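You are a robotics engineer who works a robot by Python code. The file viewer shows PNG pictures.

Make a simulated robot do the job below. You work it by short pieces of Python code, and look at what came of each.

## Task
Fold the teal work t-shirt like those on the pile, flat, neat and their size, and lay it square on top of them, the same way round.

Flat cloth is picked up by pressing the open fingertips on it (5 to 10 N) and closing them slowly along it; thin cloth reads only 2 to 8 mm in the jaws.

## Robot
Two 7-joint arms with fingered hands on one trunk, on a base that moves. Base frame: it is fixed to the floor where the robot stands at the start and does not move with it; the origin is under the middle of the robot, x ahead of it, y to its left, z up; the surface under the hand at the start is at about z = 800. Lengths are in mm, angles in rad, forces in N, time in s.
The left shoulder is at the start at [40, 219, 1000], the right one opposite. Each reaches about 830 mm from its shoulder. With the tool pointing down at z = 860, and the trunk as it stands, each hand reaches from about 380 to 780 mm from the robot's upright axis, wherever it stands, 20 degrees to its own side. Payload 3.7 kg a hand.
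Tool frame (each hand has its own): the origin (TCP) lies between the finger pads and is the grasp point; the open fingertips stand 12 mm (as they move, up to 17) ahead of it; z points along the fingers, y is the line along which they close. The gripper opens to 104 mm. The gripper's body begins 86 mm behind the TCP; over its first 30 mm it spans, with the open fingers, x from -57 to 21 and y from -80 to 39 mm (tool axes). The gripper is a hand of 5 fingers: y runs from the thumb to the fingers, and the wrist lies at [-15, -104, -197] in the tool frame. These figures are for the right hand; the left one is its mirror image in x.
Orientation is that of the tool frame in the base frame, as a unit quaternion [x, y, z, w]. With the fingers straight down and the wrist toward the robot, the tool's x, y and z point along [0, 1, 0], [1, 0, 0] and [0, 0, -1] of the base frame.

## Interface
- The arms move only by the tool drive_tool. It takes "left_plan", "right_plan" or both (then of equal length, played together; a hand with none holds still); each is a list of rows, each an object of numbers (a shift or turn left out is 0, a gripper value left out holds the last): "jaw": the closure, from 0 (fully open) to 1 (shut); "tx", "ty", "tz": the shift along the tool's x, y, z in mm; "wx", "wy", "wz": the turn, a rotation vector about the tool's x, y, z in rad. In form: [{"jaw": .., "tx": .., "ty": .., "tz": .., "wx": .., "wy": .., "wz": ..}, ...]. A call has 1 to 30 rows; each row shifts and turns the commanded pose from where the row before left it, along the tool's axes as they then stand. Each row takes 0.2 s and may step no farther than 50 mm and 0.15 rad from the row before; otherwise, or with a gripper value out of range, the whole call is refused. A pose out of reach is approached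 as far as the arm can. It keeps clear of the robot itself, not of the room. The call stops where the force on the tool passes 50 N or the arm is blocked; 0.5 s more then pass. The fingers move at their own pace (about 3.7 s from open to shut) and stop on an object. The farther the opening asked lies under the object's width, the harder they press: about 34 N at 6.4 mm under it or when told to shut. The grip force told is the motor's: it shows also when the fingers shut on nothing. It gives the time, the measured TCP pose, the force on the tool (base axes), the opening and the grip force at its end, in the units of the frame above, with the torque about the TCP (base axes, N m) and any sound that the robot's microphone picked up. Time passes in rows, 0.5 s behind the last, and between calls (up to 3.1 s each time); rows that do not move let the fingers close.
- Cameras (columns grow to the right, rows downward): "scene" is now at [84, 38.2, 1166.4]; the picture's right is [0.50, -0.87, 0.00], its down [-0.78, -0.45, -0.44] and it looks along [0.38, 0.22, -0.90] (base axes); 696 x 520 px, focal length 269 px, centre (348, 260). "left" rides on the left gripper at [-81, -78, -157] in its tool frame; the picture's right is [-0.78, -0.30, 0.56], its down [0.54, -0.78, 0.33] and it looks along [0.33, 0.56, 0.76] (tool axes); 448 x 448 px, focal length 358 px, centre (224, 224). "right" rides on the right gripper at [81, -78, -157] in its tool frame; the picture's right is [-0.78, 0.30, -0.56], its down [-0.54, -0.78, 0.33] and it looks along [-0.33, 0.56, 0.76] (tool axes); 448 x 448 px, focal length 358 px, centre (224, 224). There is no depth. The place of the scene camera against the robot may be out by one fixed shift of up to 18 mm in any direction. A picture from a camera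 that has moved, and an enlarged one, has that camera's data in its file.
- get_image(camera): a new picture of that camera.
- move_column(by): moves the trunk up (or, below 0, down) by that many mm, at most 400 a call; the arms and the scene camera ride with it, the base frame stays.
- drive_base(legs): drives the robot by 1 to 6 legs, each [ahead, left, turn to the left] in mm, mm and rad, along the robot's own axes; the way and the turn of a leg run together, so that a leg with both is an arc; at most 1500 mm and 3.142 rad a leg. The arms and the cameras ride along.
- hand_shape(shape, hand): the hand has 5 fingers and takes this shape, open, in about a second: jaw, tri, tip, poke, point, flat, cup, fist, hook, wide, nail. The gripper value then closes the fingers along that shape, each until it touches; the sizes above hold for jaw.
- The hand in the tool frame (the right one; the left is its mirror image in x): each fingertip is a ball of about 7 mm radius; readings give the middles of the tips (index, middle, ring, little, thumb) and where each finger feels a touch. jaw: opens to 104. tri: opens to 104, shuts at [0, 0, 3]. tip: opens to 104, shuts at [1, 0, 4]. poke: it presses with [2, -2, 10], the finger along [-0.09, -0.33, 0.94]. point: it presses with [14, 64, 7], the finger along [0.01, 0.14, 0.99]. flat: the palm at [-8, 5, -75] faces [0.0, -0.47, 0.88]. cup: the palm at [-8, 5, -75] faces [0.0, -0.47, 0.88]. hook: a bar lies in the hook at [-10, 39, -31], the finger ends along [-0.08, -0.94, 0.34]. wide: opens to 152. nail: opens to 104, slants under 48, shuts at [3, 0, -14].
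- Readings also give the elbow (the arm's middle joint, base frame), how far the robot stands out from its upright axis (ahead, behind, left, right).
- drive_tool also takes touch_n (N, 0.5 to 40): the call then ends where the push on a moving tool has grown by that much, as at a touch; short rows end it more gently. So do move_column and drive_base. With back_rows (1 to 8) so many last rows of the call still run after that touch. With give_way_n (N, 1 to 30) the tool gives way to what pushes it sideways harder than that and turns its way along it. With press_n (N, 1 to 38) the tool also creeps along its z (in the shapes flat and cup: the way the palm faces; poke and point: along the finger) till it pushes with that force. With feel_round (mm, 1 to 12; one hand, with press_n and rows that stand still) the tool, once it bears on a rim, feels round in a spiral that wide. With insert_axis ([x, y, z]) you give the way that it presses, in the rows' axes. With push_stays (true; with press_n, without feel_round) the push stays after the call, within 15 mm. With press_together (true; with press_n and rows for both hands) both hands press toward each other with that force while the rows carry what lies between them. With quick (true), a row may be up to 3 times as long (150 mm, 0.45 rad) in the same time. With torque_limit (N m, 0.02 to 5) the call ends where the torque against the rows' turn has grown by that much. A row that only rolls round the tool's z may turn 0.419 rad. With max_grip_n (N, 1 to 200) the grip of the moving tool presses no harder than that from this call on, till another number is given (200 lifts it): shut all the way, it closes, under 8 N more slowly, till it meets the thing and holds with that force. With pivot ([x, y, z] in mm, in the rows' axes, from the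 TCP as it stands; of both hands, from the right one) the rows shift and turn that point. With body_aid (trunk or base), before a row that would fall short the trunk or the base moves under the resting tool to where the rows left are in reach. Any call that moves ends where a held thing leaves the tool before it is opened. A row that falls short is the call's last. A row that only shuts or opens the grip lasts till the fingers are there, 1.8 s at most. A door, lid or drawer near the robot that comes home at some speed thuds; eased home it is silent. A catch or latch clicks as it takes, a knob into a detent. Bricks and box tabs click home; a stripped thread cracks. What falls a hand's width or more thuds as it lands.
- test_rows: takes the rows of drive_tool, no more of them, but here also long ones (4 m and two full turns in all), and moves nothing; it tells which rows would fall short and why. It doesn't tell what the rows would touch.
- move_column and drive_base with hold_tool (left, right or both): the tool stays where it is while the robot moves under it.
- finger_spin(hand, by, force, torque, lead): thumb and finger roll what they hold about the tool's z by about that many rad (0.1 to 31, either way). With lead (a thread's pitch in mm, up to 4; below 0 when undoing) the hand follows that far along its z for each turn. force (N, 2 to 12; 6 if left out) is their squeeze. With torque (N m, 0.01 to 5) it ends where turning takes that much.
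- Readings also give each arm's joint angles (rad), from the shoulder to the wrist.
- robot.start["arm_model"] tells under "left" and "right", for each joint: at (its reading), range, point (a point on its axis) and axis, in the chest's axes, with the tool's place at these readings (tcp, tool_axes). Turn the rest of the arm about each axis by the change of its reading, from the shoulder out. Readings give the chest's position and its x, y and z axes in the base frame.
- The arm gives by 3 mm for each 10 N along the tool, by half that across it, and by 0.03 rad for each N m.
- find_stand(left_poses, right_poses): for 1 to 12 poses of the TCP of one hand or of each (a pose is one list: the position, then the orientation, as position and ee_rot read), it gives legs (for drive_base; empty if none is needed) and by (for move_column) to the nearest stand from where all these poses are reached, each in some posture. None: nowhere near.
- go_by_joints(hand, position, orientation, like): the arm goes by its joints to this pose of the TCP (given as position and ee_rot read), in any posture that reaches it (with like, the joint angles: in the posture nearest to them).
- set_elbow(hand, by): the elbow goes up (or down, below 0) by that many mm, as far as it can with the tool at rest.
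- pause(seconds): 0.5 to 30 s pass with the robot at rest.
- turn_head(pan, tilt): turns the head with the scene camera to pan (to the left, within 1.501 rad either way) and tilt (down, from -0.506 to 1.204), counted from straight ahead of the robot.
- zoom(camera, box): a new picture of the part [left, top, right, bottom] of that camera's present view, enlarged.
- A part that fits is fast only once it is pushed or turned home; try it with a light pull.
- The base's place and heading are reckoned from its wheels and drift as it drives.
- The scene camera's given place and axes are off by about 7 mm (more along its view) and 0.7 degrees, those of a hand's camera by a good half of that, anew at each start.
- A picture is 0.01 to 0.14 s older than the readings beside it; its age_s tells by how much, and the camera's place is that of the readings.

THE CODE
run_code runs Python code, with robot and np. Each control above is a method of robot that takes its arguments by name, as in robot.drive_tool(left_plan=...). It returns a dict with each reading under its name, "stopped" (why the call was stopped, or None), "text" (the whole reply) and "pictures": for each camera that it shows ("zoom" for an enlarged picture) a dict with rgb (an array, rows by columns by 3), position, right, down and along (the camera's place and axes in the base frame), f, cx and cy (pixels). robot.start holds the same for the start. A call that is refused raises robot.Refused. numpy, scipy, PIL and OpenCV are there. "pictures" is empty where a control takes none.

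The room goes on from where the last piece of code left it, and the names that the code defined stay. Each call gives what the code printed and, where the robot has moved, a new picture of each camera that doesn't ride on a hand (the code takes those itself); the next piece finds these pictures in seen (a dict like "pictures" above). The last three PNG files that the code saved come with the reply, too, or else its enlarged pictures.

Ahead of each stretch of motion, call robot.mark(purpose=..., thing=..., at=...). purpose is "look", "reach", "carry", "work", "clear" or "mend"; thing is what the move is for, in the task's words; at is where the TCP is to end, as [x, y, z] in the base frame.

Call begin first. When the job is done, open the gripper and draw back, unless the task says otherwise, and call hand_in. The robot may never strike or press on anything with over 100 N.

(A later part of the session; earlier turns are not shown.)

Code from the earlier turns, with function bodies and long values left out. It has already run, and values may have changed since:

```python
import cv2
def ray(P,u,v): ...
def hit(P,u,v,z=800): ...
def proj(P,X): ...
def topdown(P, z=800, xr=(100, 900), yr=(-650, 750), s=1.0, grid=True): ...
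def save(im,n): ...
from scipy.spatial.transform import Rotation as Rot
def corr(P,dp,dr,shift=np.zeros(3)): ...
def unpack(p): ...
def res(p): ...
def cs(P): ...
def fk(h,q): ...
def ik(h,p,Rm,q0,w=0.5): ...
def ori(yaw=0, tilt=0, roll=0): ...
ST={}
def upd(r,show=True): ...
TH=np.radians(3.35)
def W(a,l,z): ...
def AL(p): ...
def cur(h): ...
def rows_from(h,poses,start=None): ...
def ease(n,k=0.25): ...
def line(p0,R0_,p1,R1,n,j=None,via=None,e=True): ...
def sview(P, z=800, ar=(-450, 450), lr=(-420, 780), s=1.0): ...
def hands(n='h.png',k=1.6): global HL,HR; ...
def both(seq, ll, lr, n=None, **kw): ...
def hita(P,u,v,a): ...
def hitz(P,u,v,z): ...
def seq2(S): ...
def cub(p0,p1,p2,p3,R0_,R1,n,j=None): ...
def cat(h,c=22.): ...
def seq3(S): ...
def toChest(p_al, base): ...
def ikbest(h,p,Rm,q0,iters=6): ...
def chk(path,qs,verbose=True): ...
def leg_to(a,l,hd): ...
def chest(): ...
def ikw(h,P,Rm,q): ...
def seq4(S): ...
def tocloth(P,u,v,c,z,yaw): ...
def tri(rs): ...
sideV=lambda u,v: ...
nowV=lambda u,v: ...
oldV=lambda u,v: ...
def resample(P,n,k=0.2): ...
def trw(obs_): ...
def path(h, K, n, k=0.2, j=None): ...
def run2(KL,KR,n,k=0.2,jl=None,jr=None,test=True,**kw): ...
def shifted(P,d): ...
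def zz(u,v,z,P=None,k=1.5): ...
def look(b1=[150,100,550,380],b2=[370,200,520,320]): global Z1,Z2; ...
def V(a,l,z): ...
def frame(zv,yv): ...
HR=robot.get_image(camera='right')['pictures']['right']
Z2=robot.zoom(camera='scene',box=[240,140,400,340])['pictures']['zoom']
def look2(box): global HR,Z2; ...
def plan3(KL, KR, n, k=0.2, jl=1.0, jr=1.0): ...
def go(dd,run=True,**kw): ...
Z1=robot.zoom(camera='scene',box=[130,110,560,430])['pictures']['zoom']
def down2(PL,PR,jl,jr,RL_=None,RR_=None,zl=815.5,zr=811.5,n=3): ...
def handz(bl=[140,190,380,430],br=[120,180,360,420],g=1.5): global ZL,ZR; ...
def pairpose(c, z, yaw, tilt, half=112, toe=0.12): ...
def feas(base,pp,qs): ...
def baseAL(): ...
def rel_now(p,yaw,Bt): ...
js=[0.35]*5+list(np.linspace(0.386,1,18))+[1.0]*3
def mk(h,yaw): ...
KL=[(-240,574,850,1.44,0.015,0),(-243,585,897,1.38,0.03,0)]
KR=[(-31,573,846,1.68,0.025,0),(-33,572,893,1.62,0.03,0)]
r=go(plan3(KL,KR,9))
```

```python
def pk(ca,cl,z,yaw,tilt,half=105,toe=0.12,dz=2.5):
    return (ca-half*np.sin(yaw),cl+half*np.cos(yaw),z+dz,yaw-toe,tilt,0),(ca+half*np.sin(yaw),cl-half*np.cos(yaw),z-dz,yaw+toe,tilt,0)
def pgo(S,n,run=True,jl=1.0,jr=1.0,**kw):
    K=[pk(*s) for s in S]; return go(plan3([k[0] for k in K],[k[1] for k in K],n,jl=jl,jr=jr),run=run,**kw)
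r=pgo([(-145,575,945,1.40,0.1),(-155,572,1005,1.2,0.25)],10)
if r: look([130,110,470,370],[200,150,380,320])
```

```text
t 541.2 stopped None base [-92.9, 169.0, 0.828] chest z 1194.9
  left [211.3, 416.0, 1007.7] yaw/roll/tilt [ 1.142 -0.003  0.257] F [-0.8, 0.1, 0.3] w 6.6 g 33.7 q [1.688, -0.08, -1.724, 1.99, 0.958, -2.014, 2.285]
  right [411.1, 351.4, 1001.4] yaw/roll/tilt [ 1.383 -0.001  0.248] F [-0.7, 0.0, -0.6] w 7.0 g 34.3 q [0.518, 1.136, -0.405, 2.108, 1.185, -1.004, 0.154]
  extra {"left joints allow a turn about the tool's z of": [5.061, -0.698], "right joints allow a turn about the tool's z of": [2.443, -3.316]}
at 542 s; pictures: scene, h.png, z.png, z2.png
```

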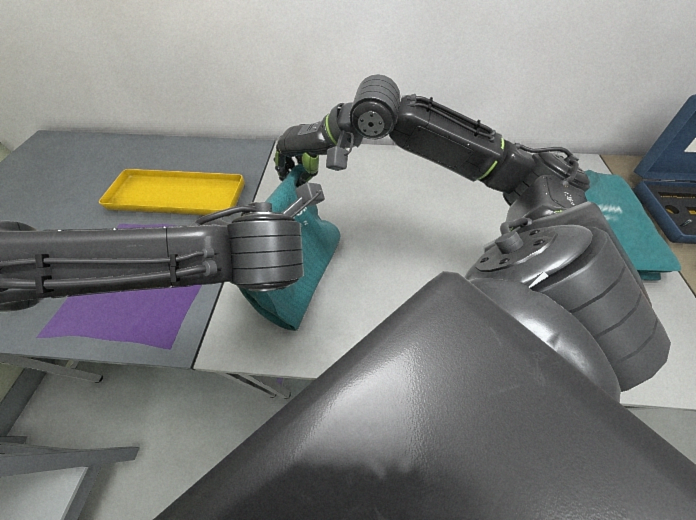

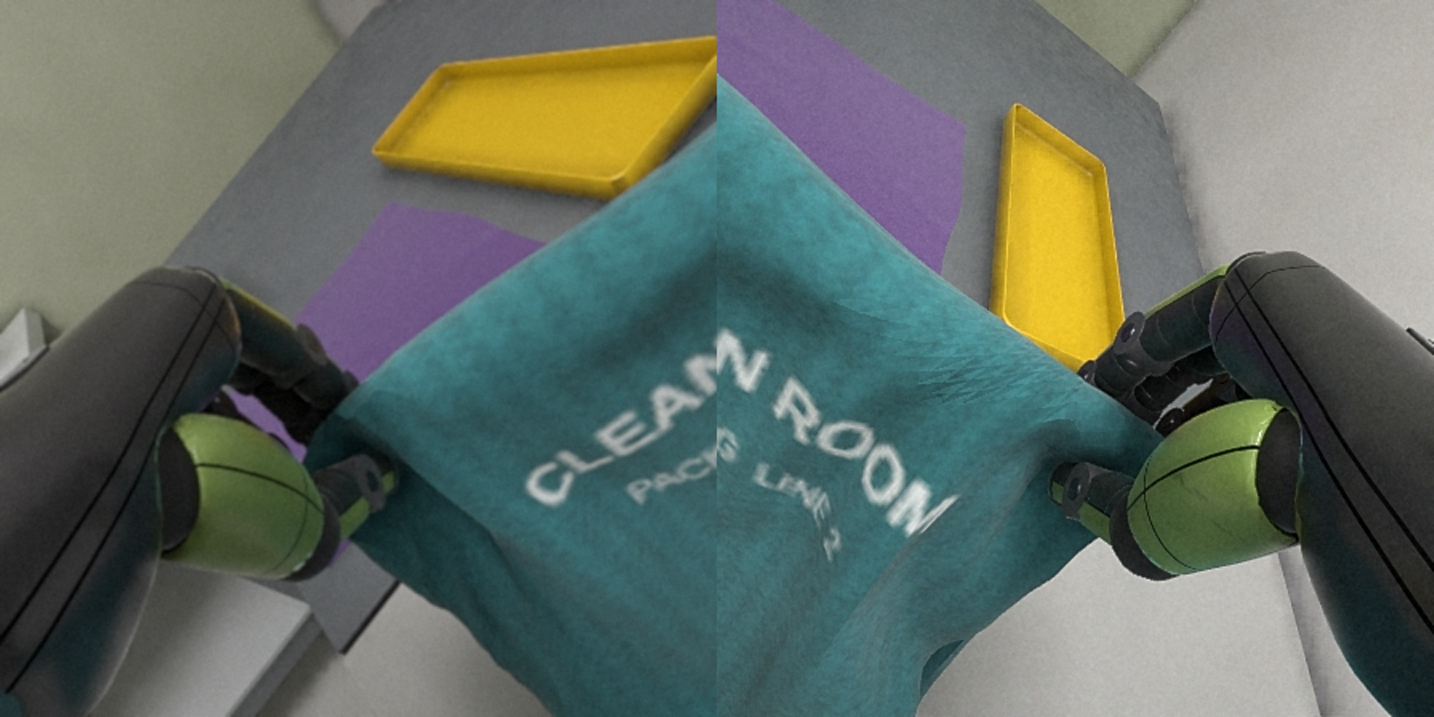

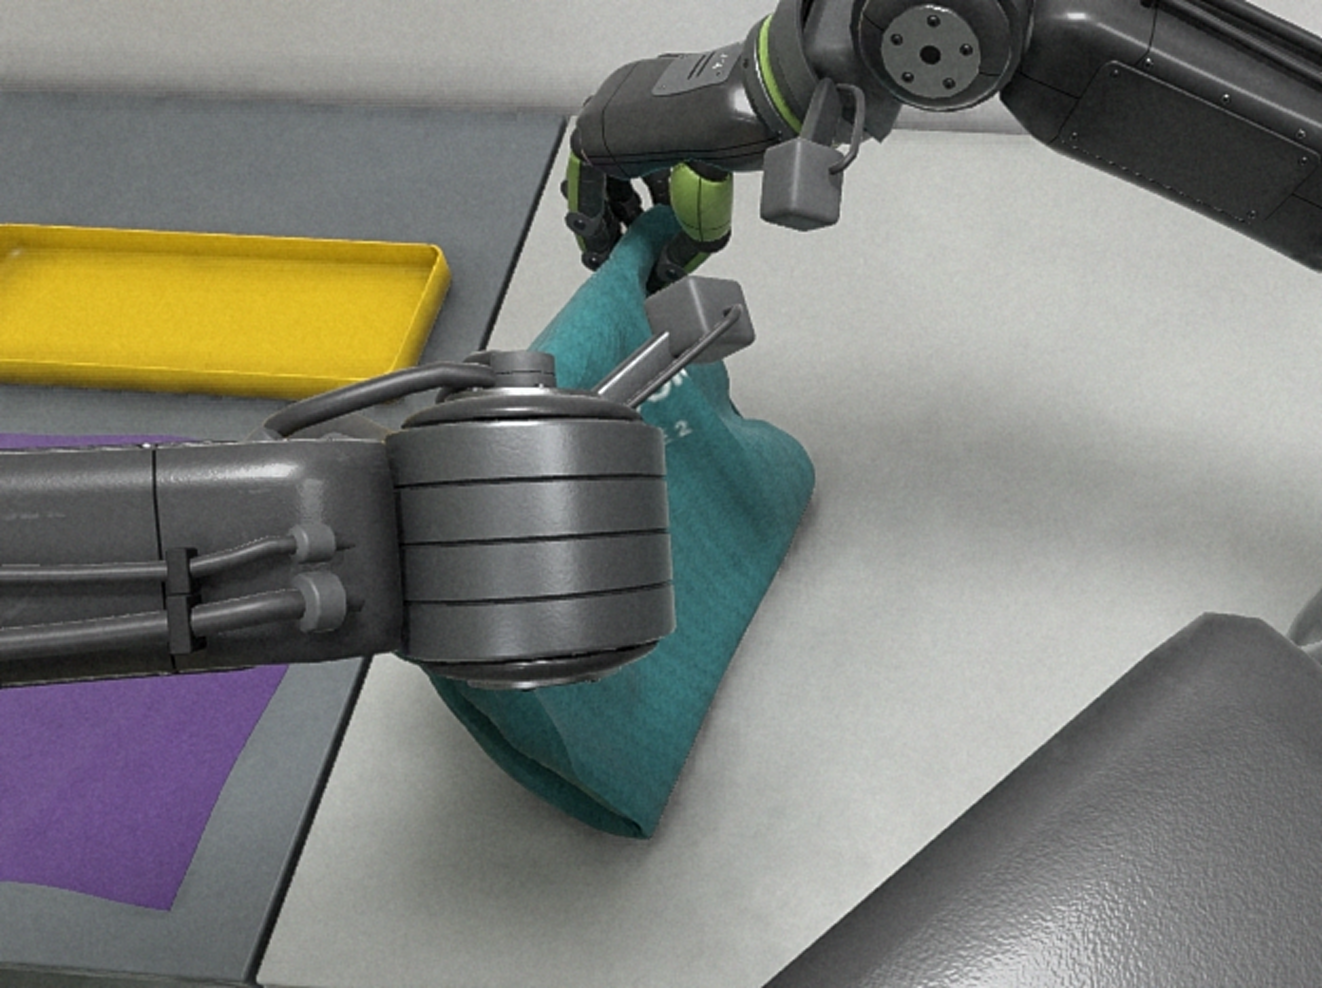

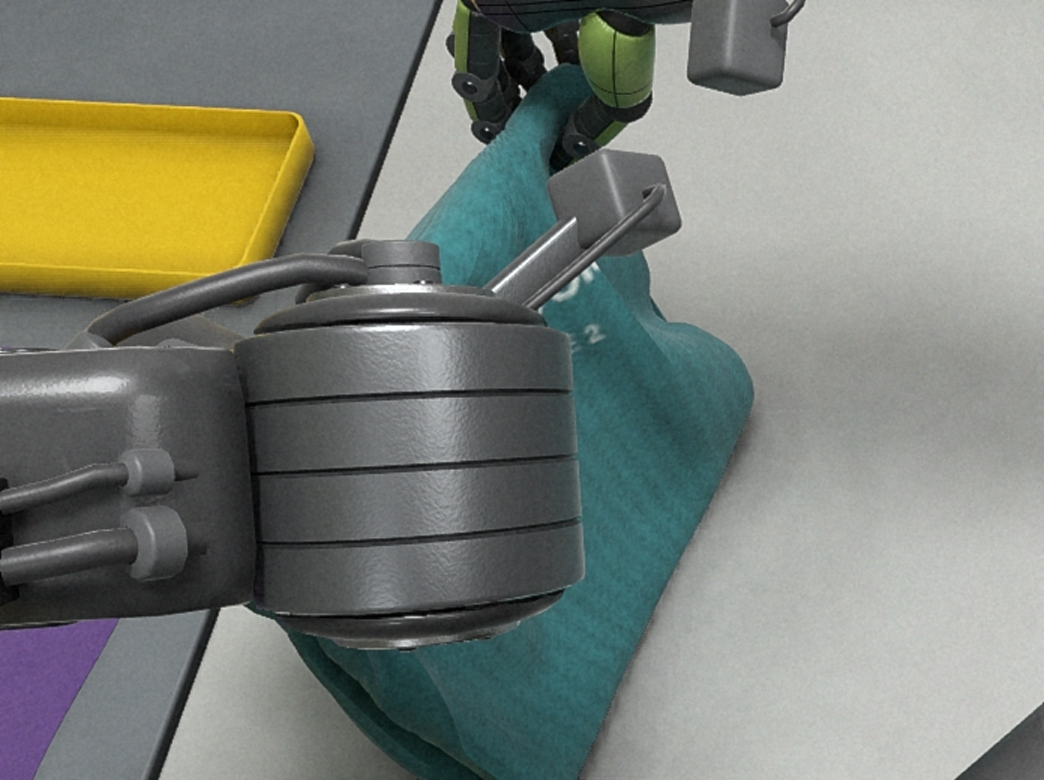

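```python
r=pgo([(-167,580,1060,0.98,0.42),(-179,594,1112,0.77,0.6)],11)
if r:
    r=upd(robot.turn_head(pan=-0.2,tilt=0.85),False)
    look([150,100,550,400],[250,150,450,350])
```

```text
max step 13.1 0.059 right hand would fall short: row 9, 10, 11 (row 9: joint 4 at its end (1 is at the shoulder); short by 13.0 mm and 0.052 rad; the last pose is in reach with the trunk moved by -100.0 mm; with body_aid the robot looks for a place from which the rows are in reach)
left fingertips at the last pose, as now bent (base frame): [[225.0, 482.0, 1119.0], [211.0, 490.0, 1118.0], [196.0, 500.0, 1117.0], [182.0, 507.0, 1129.0], [210.0, 471.0, 1113.0]]
right fingertips at the last pose, as now bent (base frame): [[366.0, 350.0, 1115.0], [380.0, 339.0, 1114.0], [391.0, 325.0, 1117.0], [398.0, 308.0, 1125.0], [360.0, 329.0, 1104.0]]
at 542 s; pictures: scene
```

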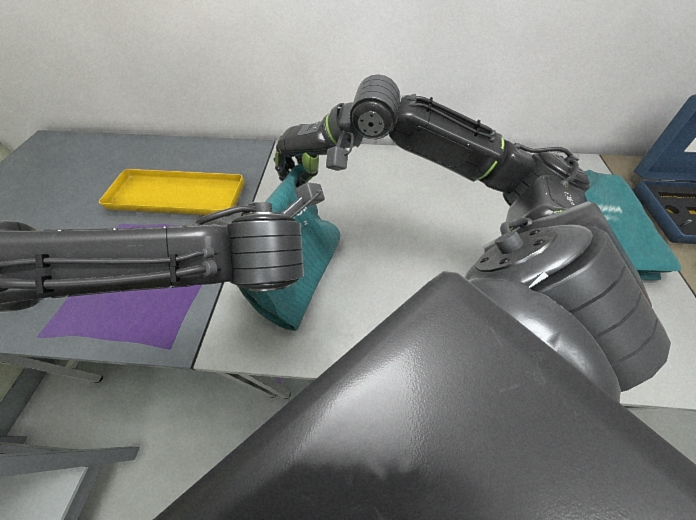

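```python
qs={'left':np.array(ST['left_joint angles']),'right':np.array(ST['right_joint angles'])}
for ry in (-120,-60):
  for rx in (430,460,490):
    row=[]
    for tilt in (0.0,0.15,0.3,0.45):
        o=feas((0,0,0,1195),pairpose((rx,ry),1105,0,tilt,105),qs)
        row.append(' '.join(('X%3.0f'%o[h][1] if o[h][1]>3 else '%.2f'%o[h][2]) for h in o))
    print(ry,rx,' | '.join(row))
for ry in (-120,-60):
  for rx in (660,690,720):
    row=[]
    for tilt in (0.2,0.4,0.6,0.8):
        o=feas((0,0,0,1195),pairpose((rx,ry),880,0,tilt,105),qs)
        row.append(' '.join(('X%3.0f'%o[h][1] if o[h][1]>3 else '%.2f'%o[h][2]) for h in o))
    print(ry,rx,' | '.join(row))
```

```text
-120 430 0.54 0.30 | 0.43 0.18 | 0.34 0.07 | 0.26 X 13
-120 460 0.64 0.41 | 0.52 0.28 | 0.42 0.17 | 0.34 0.07
-120 490 0.66 0.52 | 0.62 0.39 | 0.52 0.28 | 0.43 0.18
-60 430 0.42 0.30 | 0.30 0.18 | 0.20 0.06 | 0.12 X 13
-60 460 0.52 0.41 | 0.40 0.28 | 0.30 0.17 | 0.21 0.07
-60 490 0.63 0.52 | 0.51 0.39 | 0.40 0.28 | 0.31 0.18
-120 660 0.53 0.92 | 0.58 0.89 | 0.59 0.79 | 0.58 0.64
-120 690 0.45 0.86 | 0.51 0.85 | 0.54 0.77 | 0.53 0.62
-120 720 0.33 0.79 | 0.43 0.80 | 0.46 0.74 | 0.45 0.60
-60 660 0.70 0.82 | 0.75 0.80 | 0.76 0.72 | 0.75 0.59
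-60 690 0.63 0.77 | 0.68 0.76 | 0.70 0.70 | 0.69 0.57
-60 720 0.52 0.70 | 0.60 0.72 | 0.63 0.67 | 0.62 0.53
at 542 s; pictures: none, as the robot has not moved
```

```python
r=pgo([(-163,584,1058,0.98,0.22),(-171.5,601.5,1110,0.77,0.15)],11)
if r:
    r=upd(robot.turn_head(pan=-0.25,tilt=0.85),False)
    look([150,100,550,400],[250,150,450,350])
```

```text
t 544.8 stopped None base [-92.9, 169.0, 0.828] chest z 1195.5
  left [217.0, 482.7, 1112.4] yaw/roll/tilt [ 0.702 -0.002  0.144] F [-0.7, -0.1, 0.2] w 6.1 g 33.5 q [1.934, 0.342, -1.583, 2.051, 1.129, -1.525, 1.614]
  right [369.7, 342.1, 1108.7] yaw/roll/tilt [ 0.942 -0.005  0.153] F [-0.5, -0.4, -0.9] w 6.2 g 34.1 q [1.023, 0.934, -0.511, 2.309, 1.009, -1.761, 0.824]
  extra {"left joints allow a turn about the tool's z of": [4.014, -2.094], "right joints allow a turn about the tool's z of": [2.269, -3.84]}
at 546 s; pictures: scene, h.png, z.png, z2.png
```

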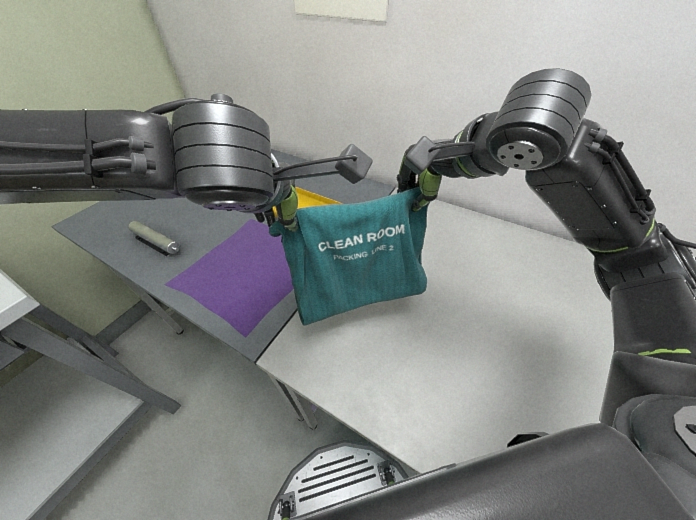

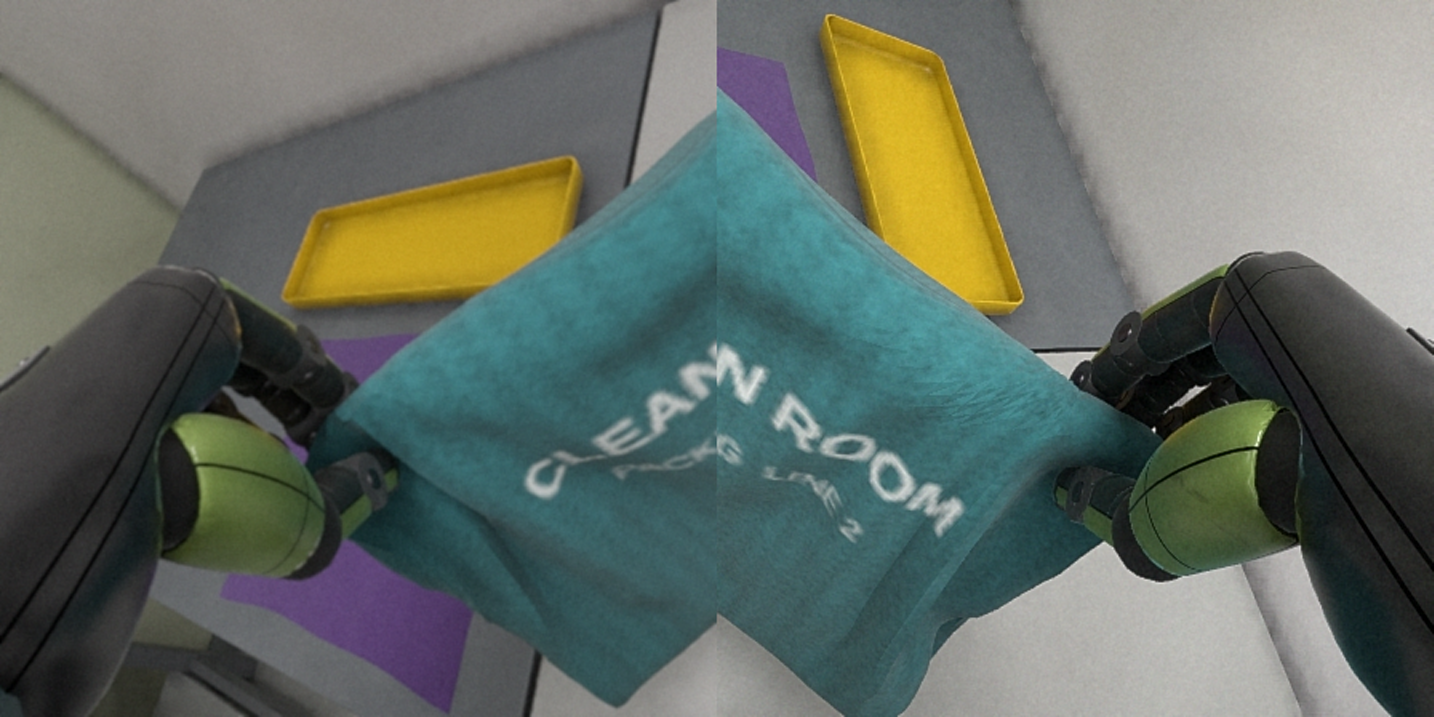

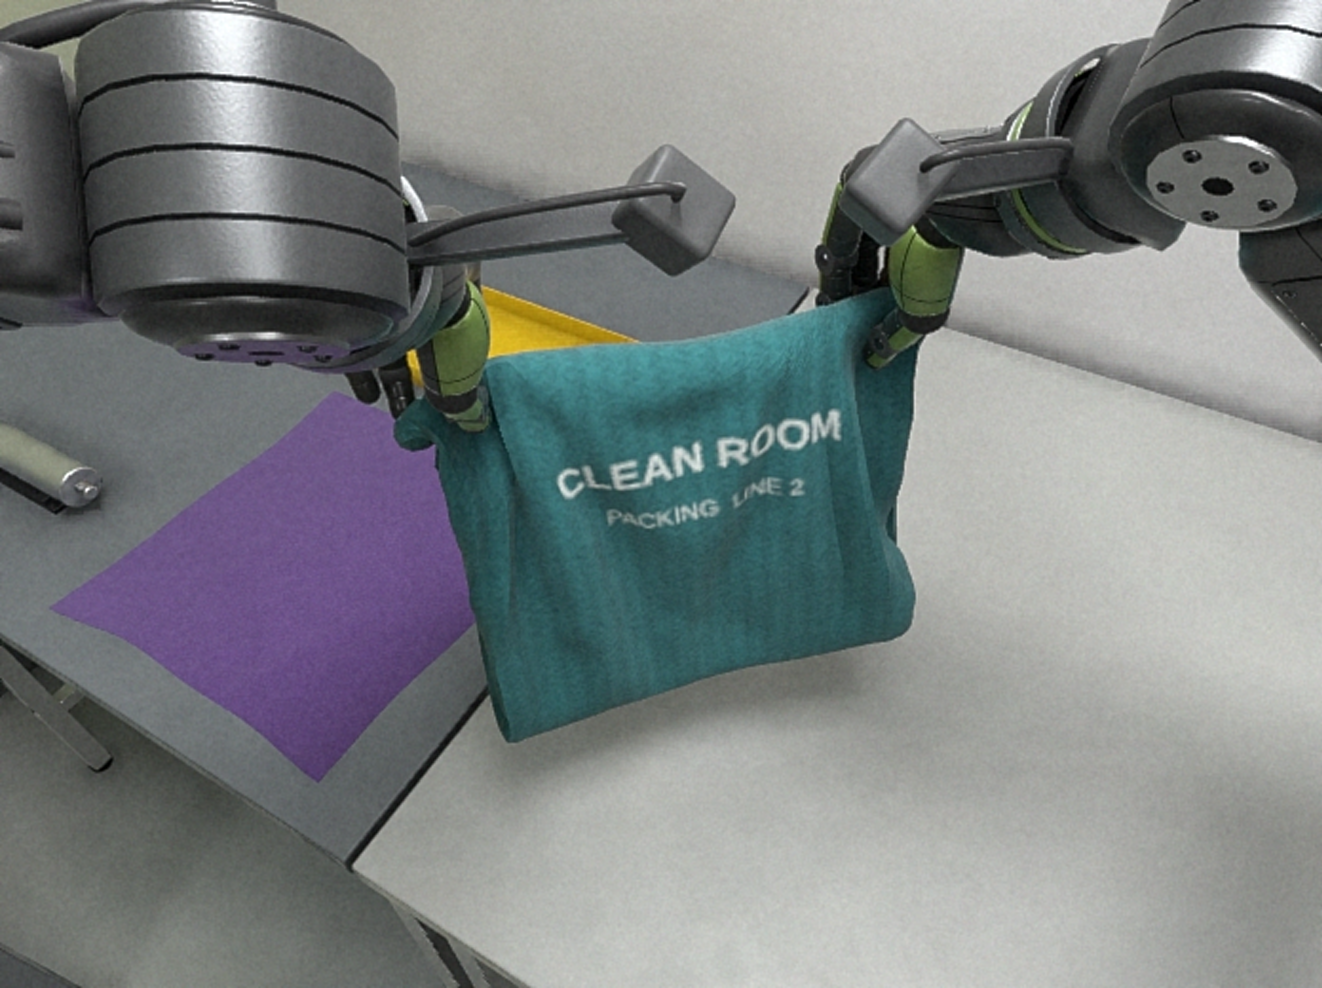

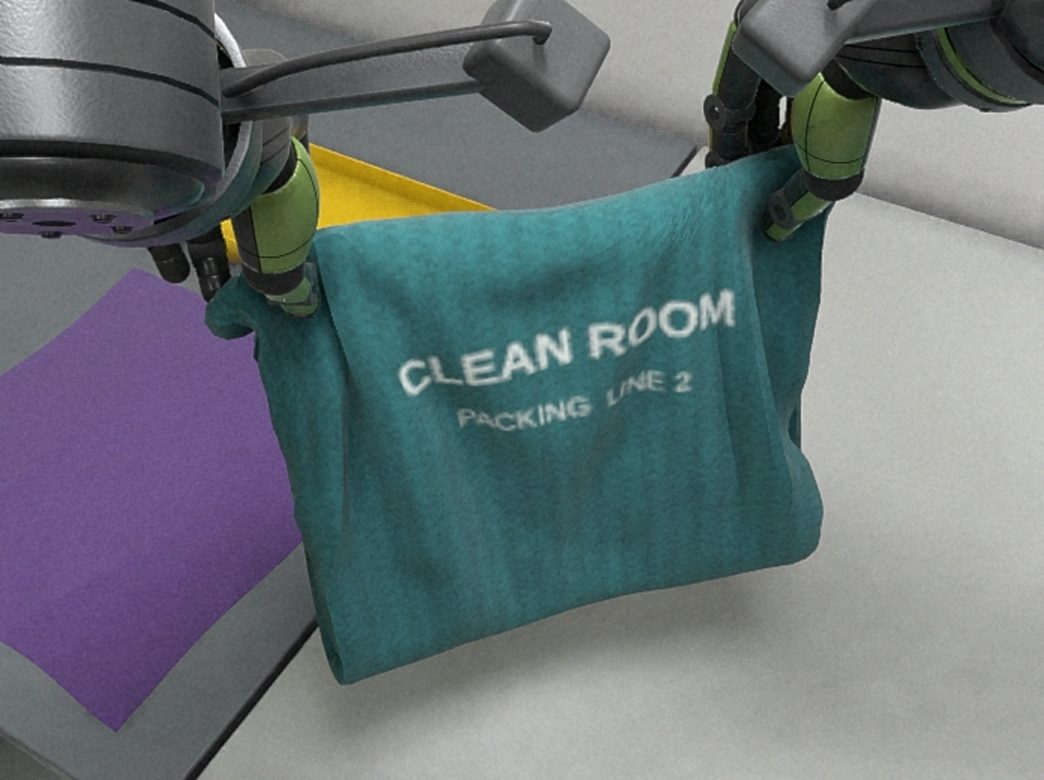

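```python
bl=trw([(cs(Z2),343/1.5,683/1.5),(HL,620/1.6,707/1.6)]); print(bl)
if bl[0][2]>866:
    x,y,th=ST['robot x, y, heading']
    l1=leg_to(-578,150,0.38)
    keep=ST['robot x, y, heading']; P1=W(-578,150,0); ST['robot x, y, heading']=[P1[0],P1[1],TH+0.38]
    l2=leg_to(-572,-78,0.0); ST['robot x, y, heading']=keep
    print(l1,l2)
    r=upd(robot.drive_base(legs=[l1,l2]))
    print(baseAL(),AL(cur('left')[0]),AL(cur('right')[0]))
    look([150,100,550,400],[250,150,450,350])
```

```text
(array([-299.,  642.,  903.]), [2, 2])
[-132.20496375508446, -191.86847873317987, -0.3895314700581899] [-37.3923743609059, -226.3897742855765, -0.38]
t 550.1 stopped None base [-66.2, -294.5, 0.043] chest z 1195.4
  left [374.2, -291.5, 1112.4] yaw/roll/tilt [-0.084 -0.002  0.145] F [-0.8, 0.3, 0.2] w 3.5 g 33.6 q [1.934, 0.344, -1.583, 2.051, 1.129, -1.525, 1.614]
  right [382.6, -499.2, 1107.9] yaw/roll/tilt [ 0.156 -0.002  0.155] F [-0.3, 0.4, -0.8] w 5.0 g 34.2 q [1.021, 0.934, -0.511, 2.309, 1.009, -1.759, 0.824]
[-571.817  -82.827   -0.015] [-131.994 -105.567] [-135.746 -313.403]
at 552 s; pictures: scene, h.png, z.png, z2.png
```

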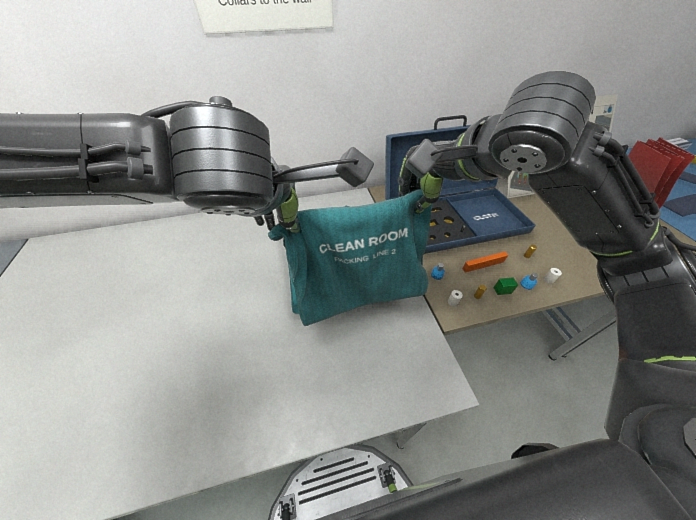

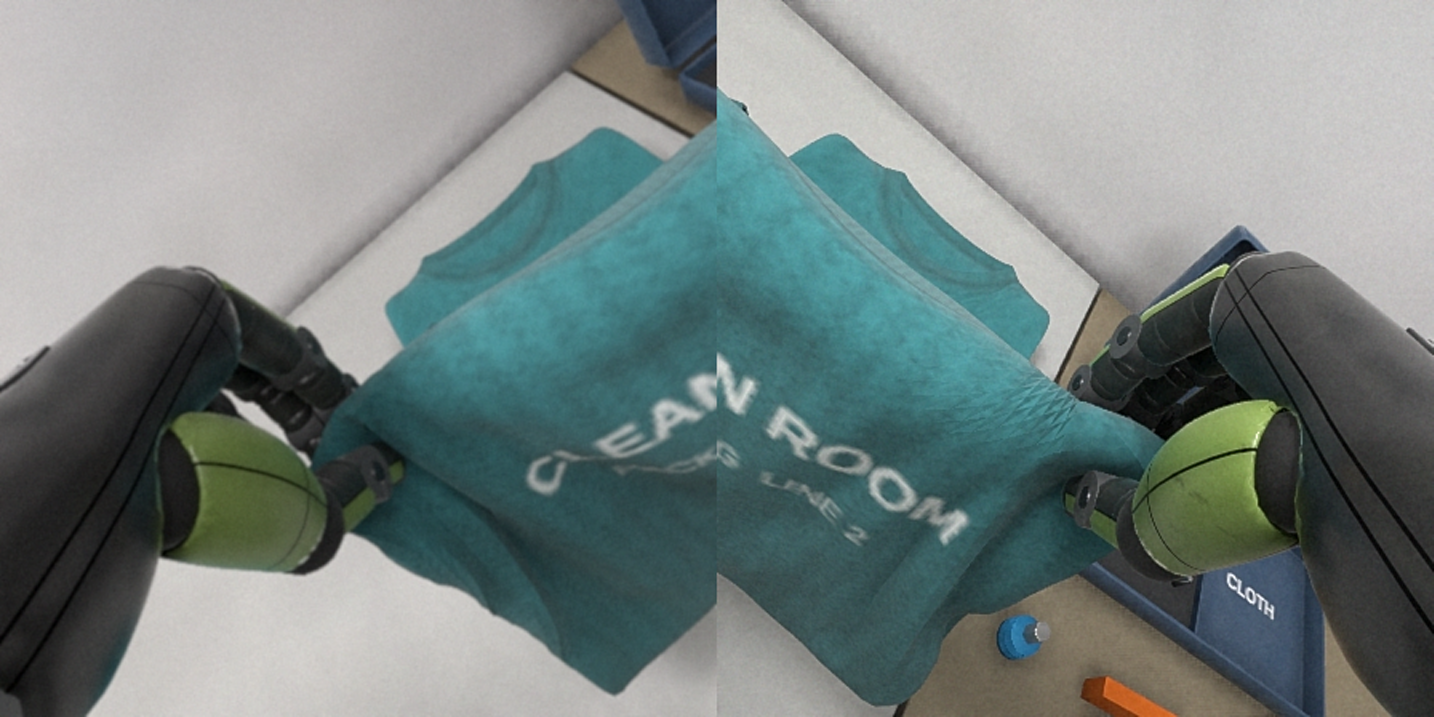

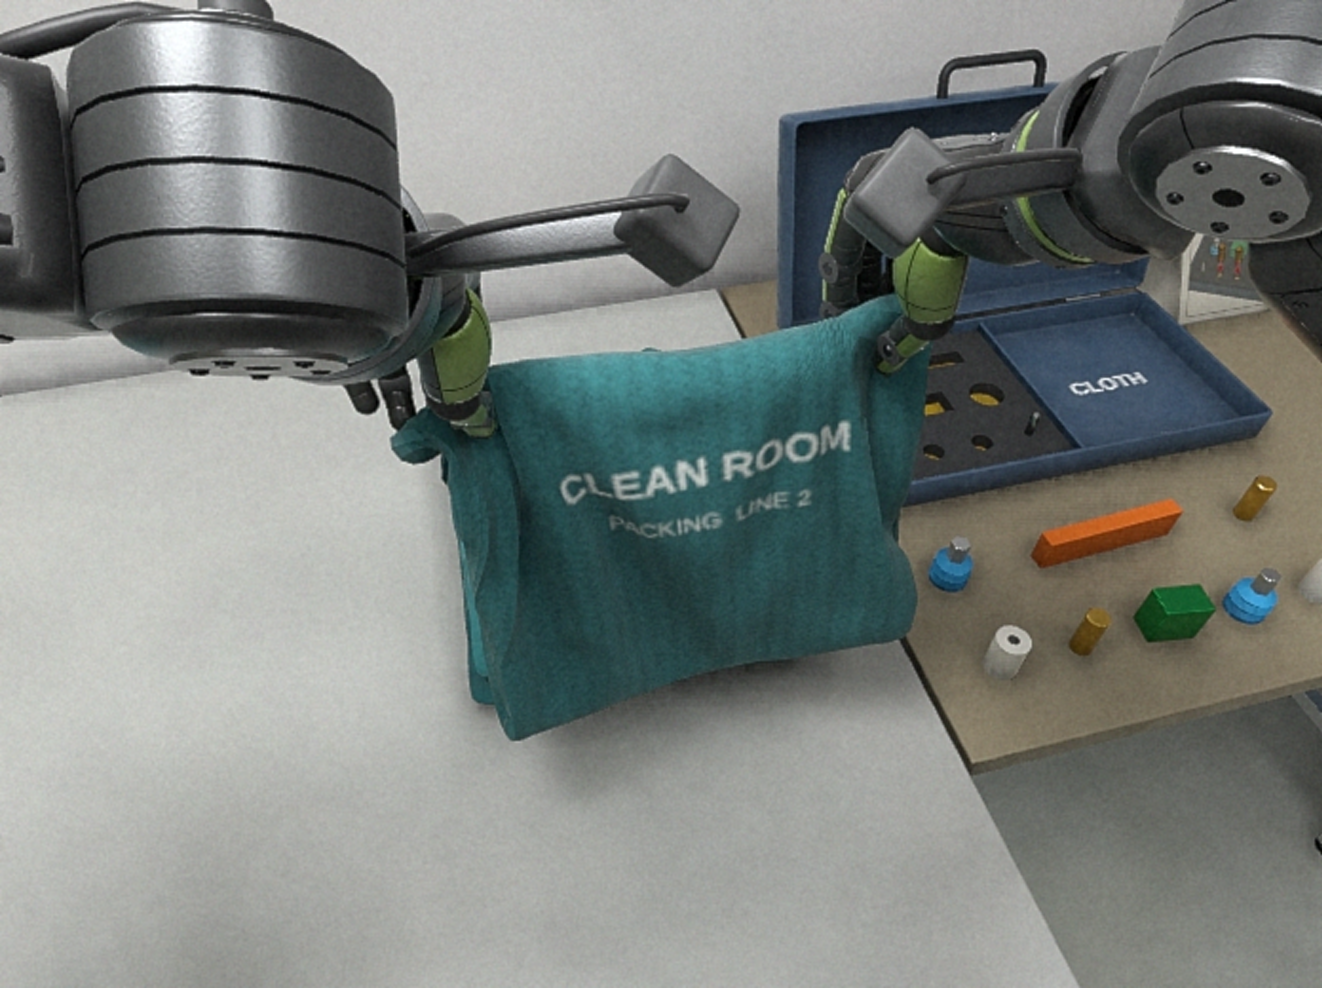

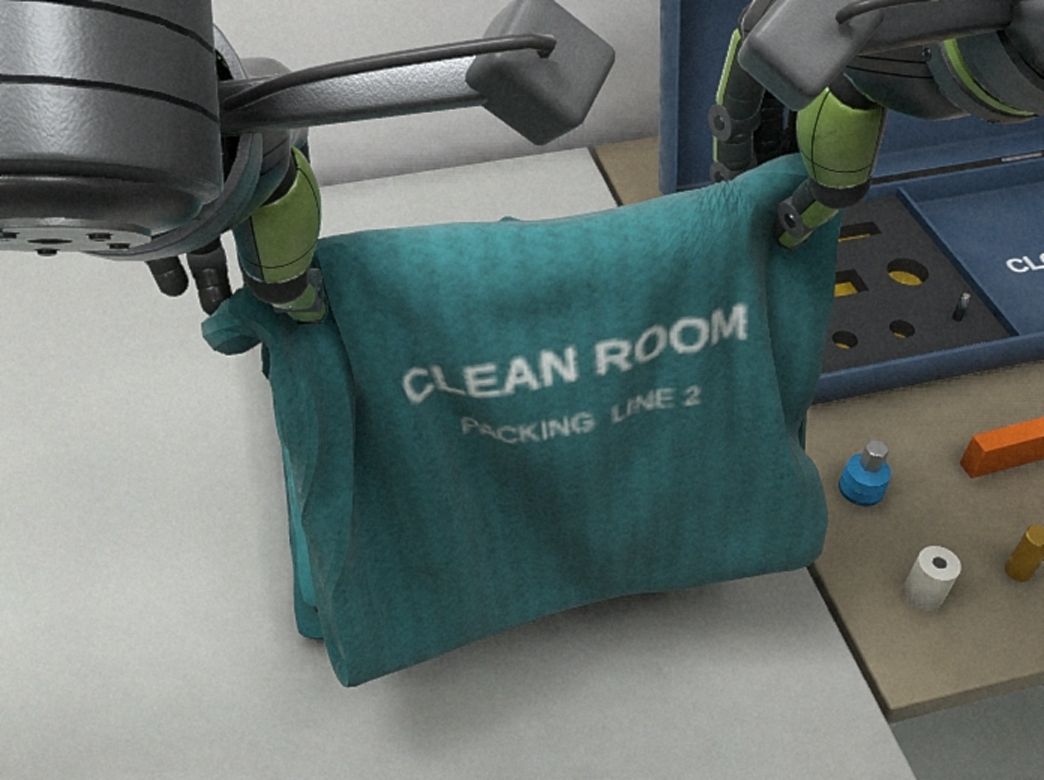

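```python
k=1.6
pl=[hitz(HL,u/k,v/k,848) for u,v in [(387,303),(424,259),(535,164),(602,128)]]
pr=[hitz(HR,(u-717)/k,v/k,848) for u,v in [(836,134),(904,174),(1013,267),(1048,316)]]
print('left cam',pl); print('right cam',pr)
C=cs(Z1); f=1.9
e=[hitz(C,u/f,v/f,800) for u,v in [(722,290),(1080,985),(0,397)]]; print('table edges',e,'pile near-left',hitz(C,475/f,700/f,805))
hd=np.arctan2(e[0][1]-e[1][1],e[0][0]-e[1][0]); print('edge heading',hd)
pc=np.mean([p[1] for p in pl+pr]); tips=np.mean([p[0] for p in pl[1:3]+pr[1:3]]); near=tips-345
print('centre l',pc,'near',near)
if abs(pc+205)<20 and abs(near+112)<25:
    yw=float(np.clip(hd,-0.02,0.02)); d=near+110
    r=pgo([(-110+d,pc,1100,yw,0.2),(-80+d,pc,1072,yw,0.32),(-20+d,pc,1005,yw,0.55),(40+d,pc,945,yw,0.72),(82+d,pc,905,yw,0.75)],20)
    look([200,130,520,370],[270,170,450,340])
    save(sview(cs(Z1),z=858,ar=(-200,290),lr=(-420,20),s=2.0),'z2.png')
```

```text
left cam [array([220., -85., 848.]), array([ 235., -145.,  848.]), array([ 232., -290.,  848.]), array([ 207., -352.,  848.])]
right cam [array([210., -89., 848.]), array([ 228., -155.,  848.]), array([ 225., -297.,  848.]), array([ 200., -356.,  848.])]
table edges [array([ 368., -420.,  800.]), array([-390., -396.,  800.]), array([390., 349., 800.])] pile near-left [-96. -70. 805.]
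edge heading -0.03165169502147778
centre l -221.125 near -115.0
t 560.7 stopped None base [-66.2, -294.3, 0.043] chest z 1195.4
  left [585.7, -289.4, 907.9] yaw/roll/tilt [-0.085  0.     0.751] F [-2.1, 0.6, 1.7] w 3.0 g 34.5 q [1.365, 0.173, -2.002, 1.37, -0.168, -1.119, 2.037]
  right [593.7, -499.9, 902.9] yaw/roll/tilt [ 0.16  -0.004  0.75 ] F [-1.1, 0.8, -0.4] w 2.9 g 34.1 q [0.436, 0.59, -0.527, 1.574, -0.124, -0.429, 0.841]
  extra {"left joints allow a turn about the tool's z of": [3.142, -2.094], "right joints allow a turn about the tool's z of": [1.396, -5.411]}
at 561 s; pictures: scene, h.png, z.png, z2.png
```

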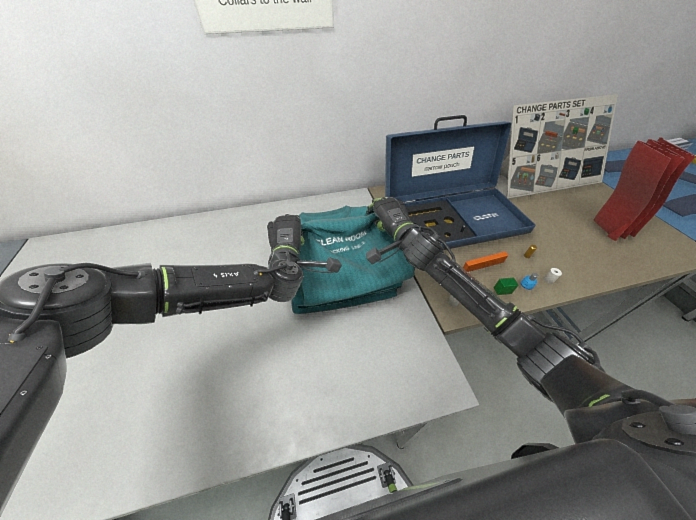

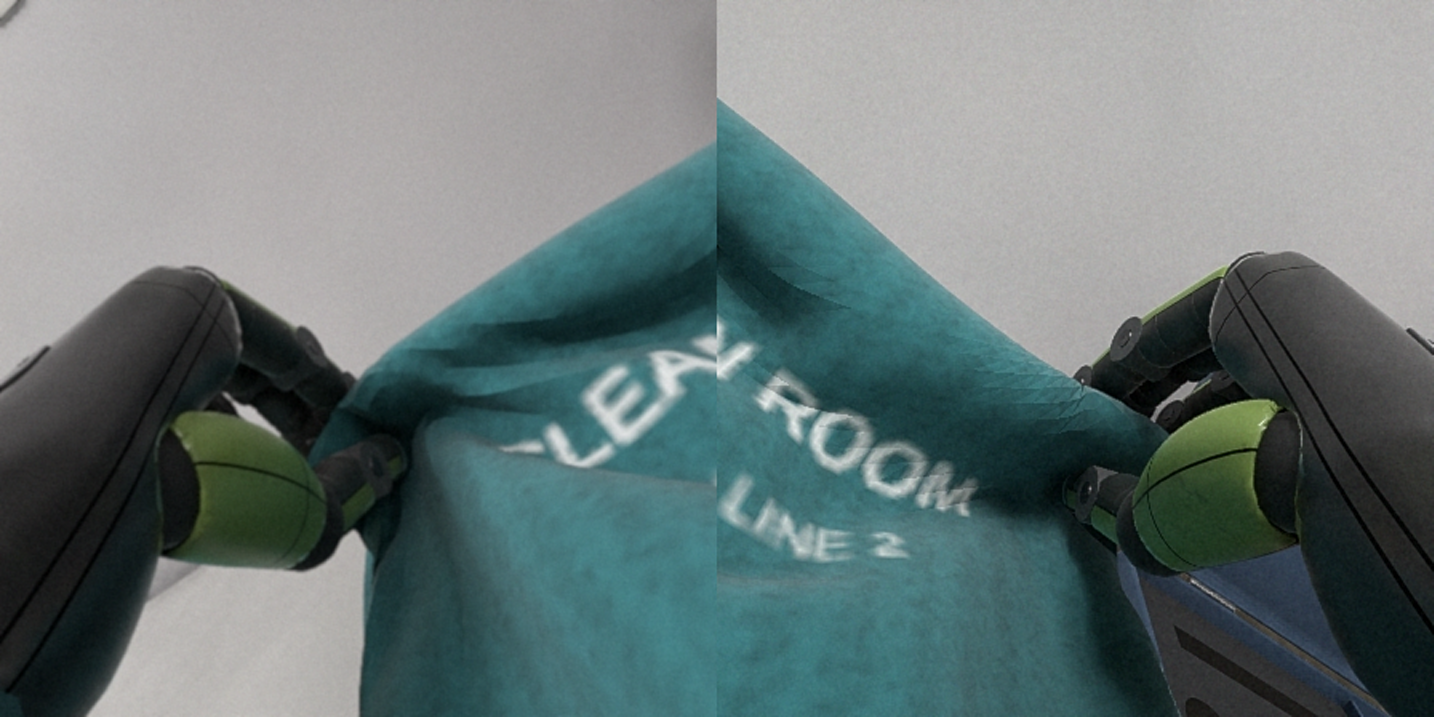

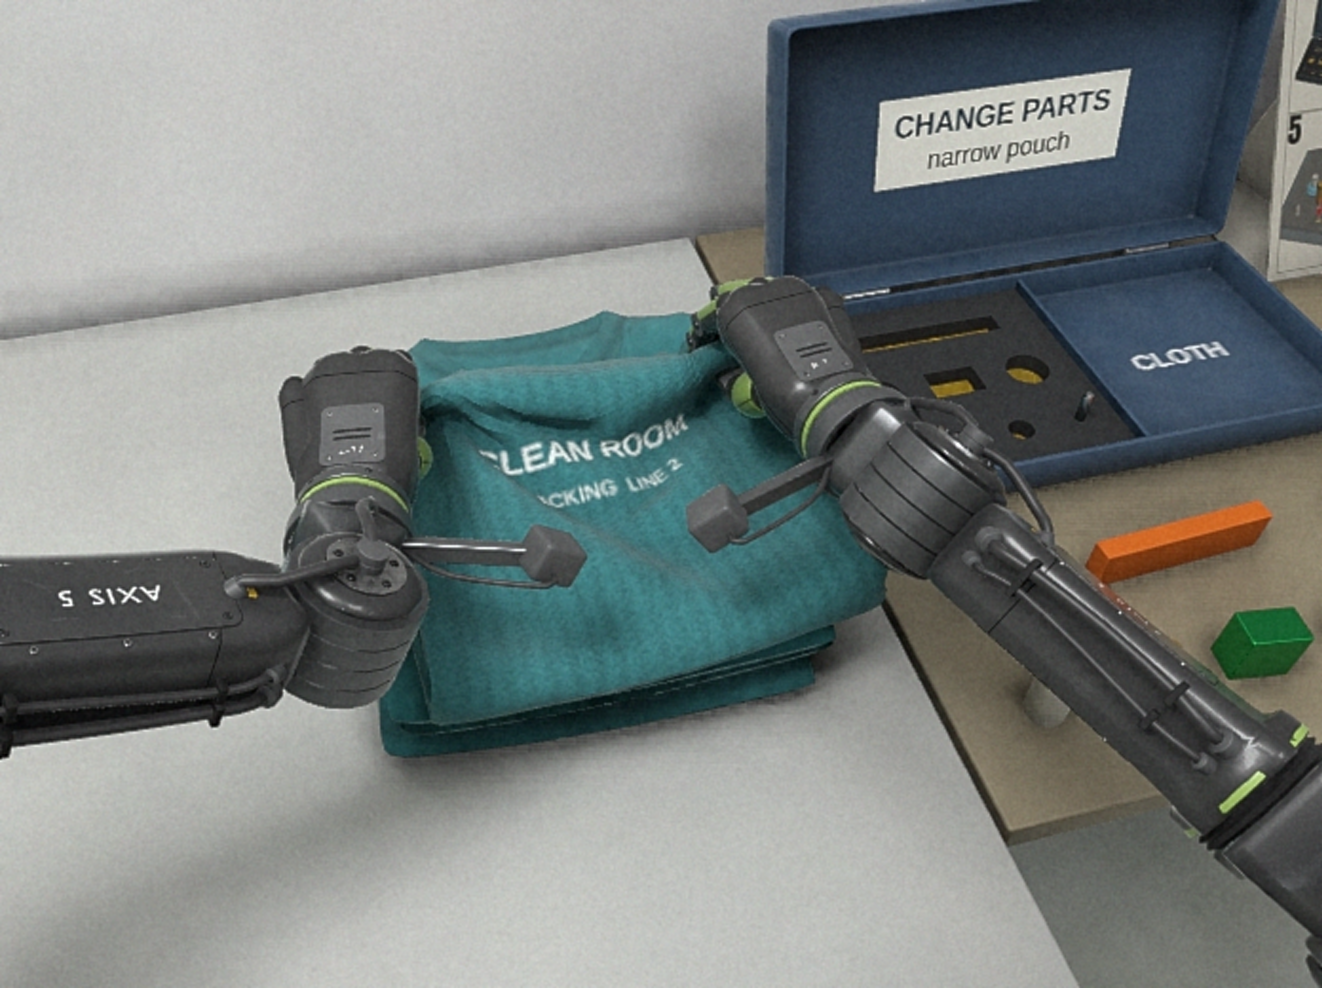

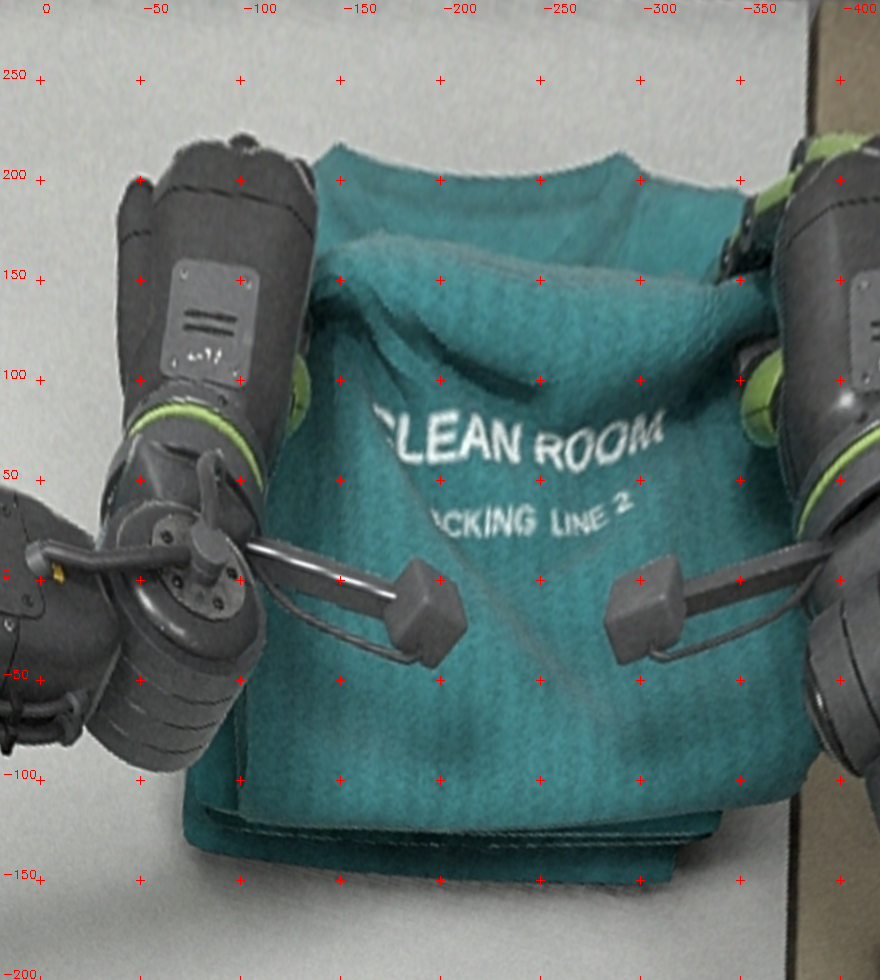

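```python
Za=robot.zoom(camera='scene',box=[280,255,370,325])['pictures']['zoom']
Zb=robot.zoom(camera='scene',box=[345,240,435,310])['pictures']['zoom']
save(cv2.resize(np.clip(Za['rgb']*1.7,0,255).astype(np.uint8),None,fx=1.6,fy=1.6,interpolation=cv2.INTER_CUBIC),'z.png')
save(cv2.resize(np.clip(Zb['rgb']*1.7,0,255).astype(np.uint8),None,fx=1.6,fy=1.6,interpolation=cv2.INTER_CUBIC),'z2.png')
handz([140,220,360,440],[100,220,320,440],g=2.2)
print(ST['left_fingertips'],ST['right_fingertips'],cs(Za)['position'],AL(cs(Za)['position']))
```

```text
[[-5.7, 16.7, 5.3], [12.4, 8.9, 2.9], [28.1, 3.8, 0.7], [41.9, 6.1, -11.6], [-9.0, 0.2, 0.3]] [[8.6, 12.4, 4.6], [-7.7, 15.1, 6.0], [-26.7, 16.0, 1.7], [-42.7, 5.5, -11.9], [-6.1, -7.2, 1.8]] [  45.988 -314.357 1390.094] [-460.981 -109.206]
at 561 s; pictures: z.png, z2.png, h.png
```

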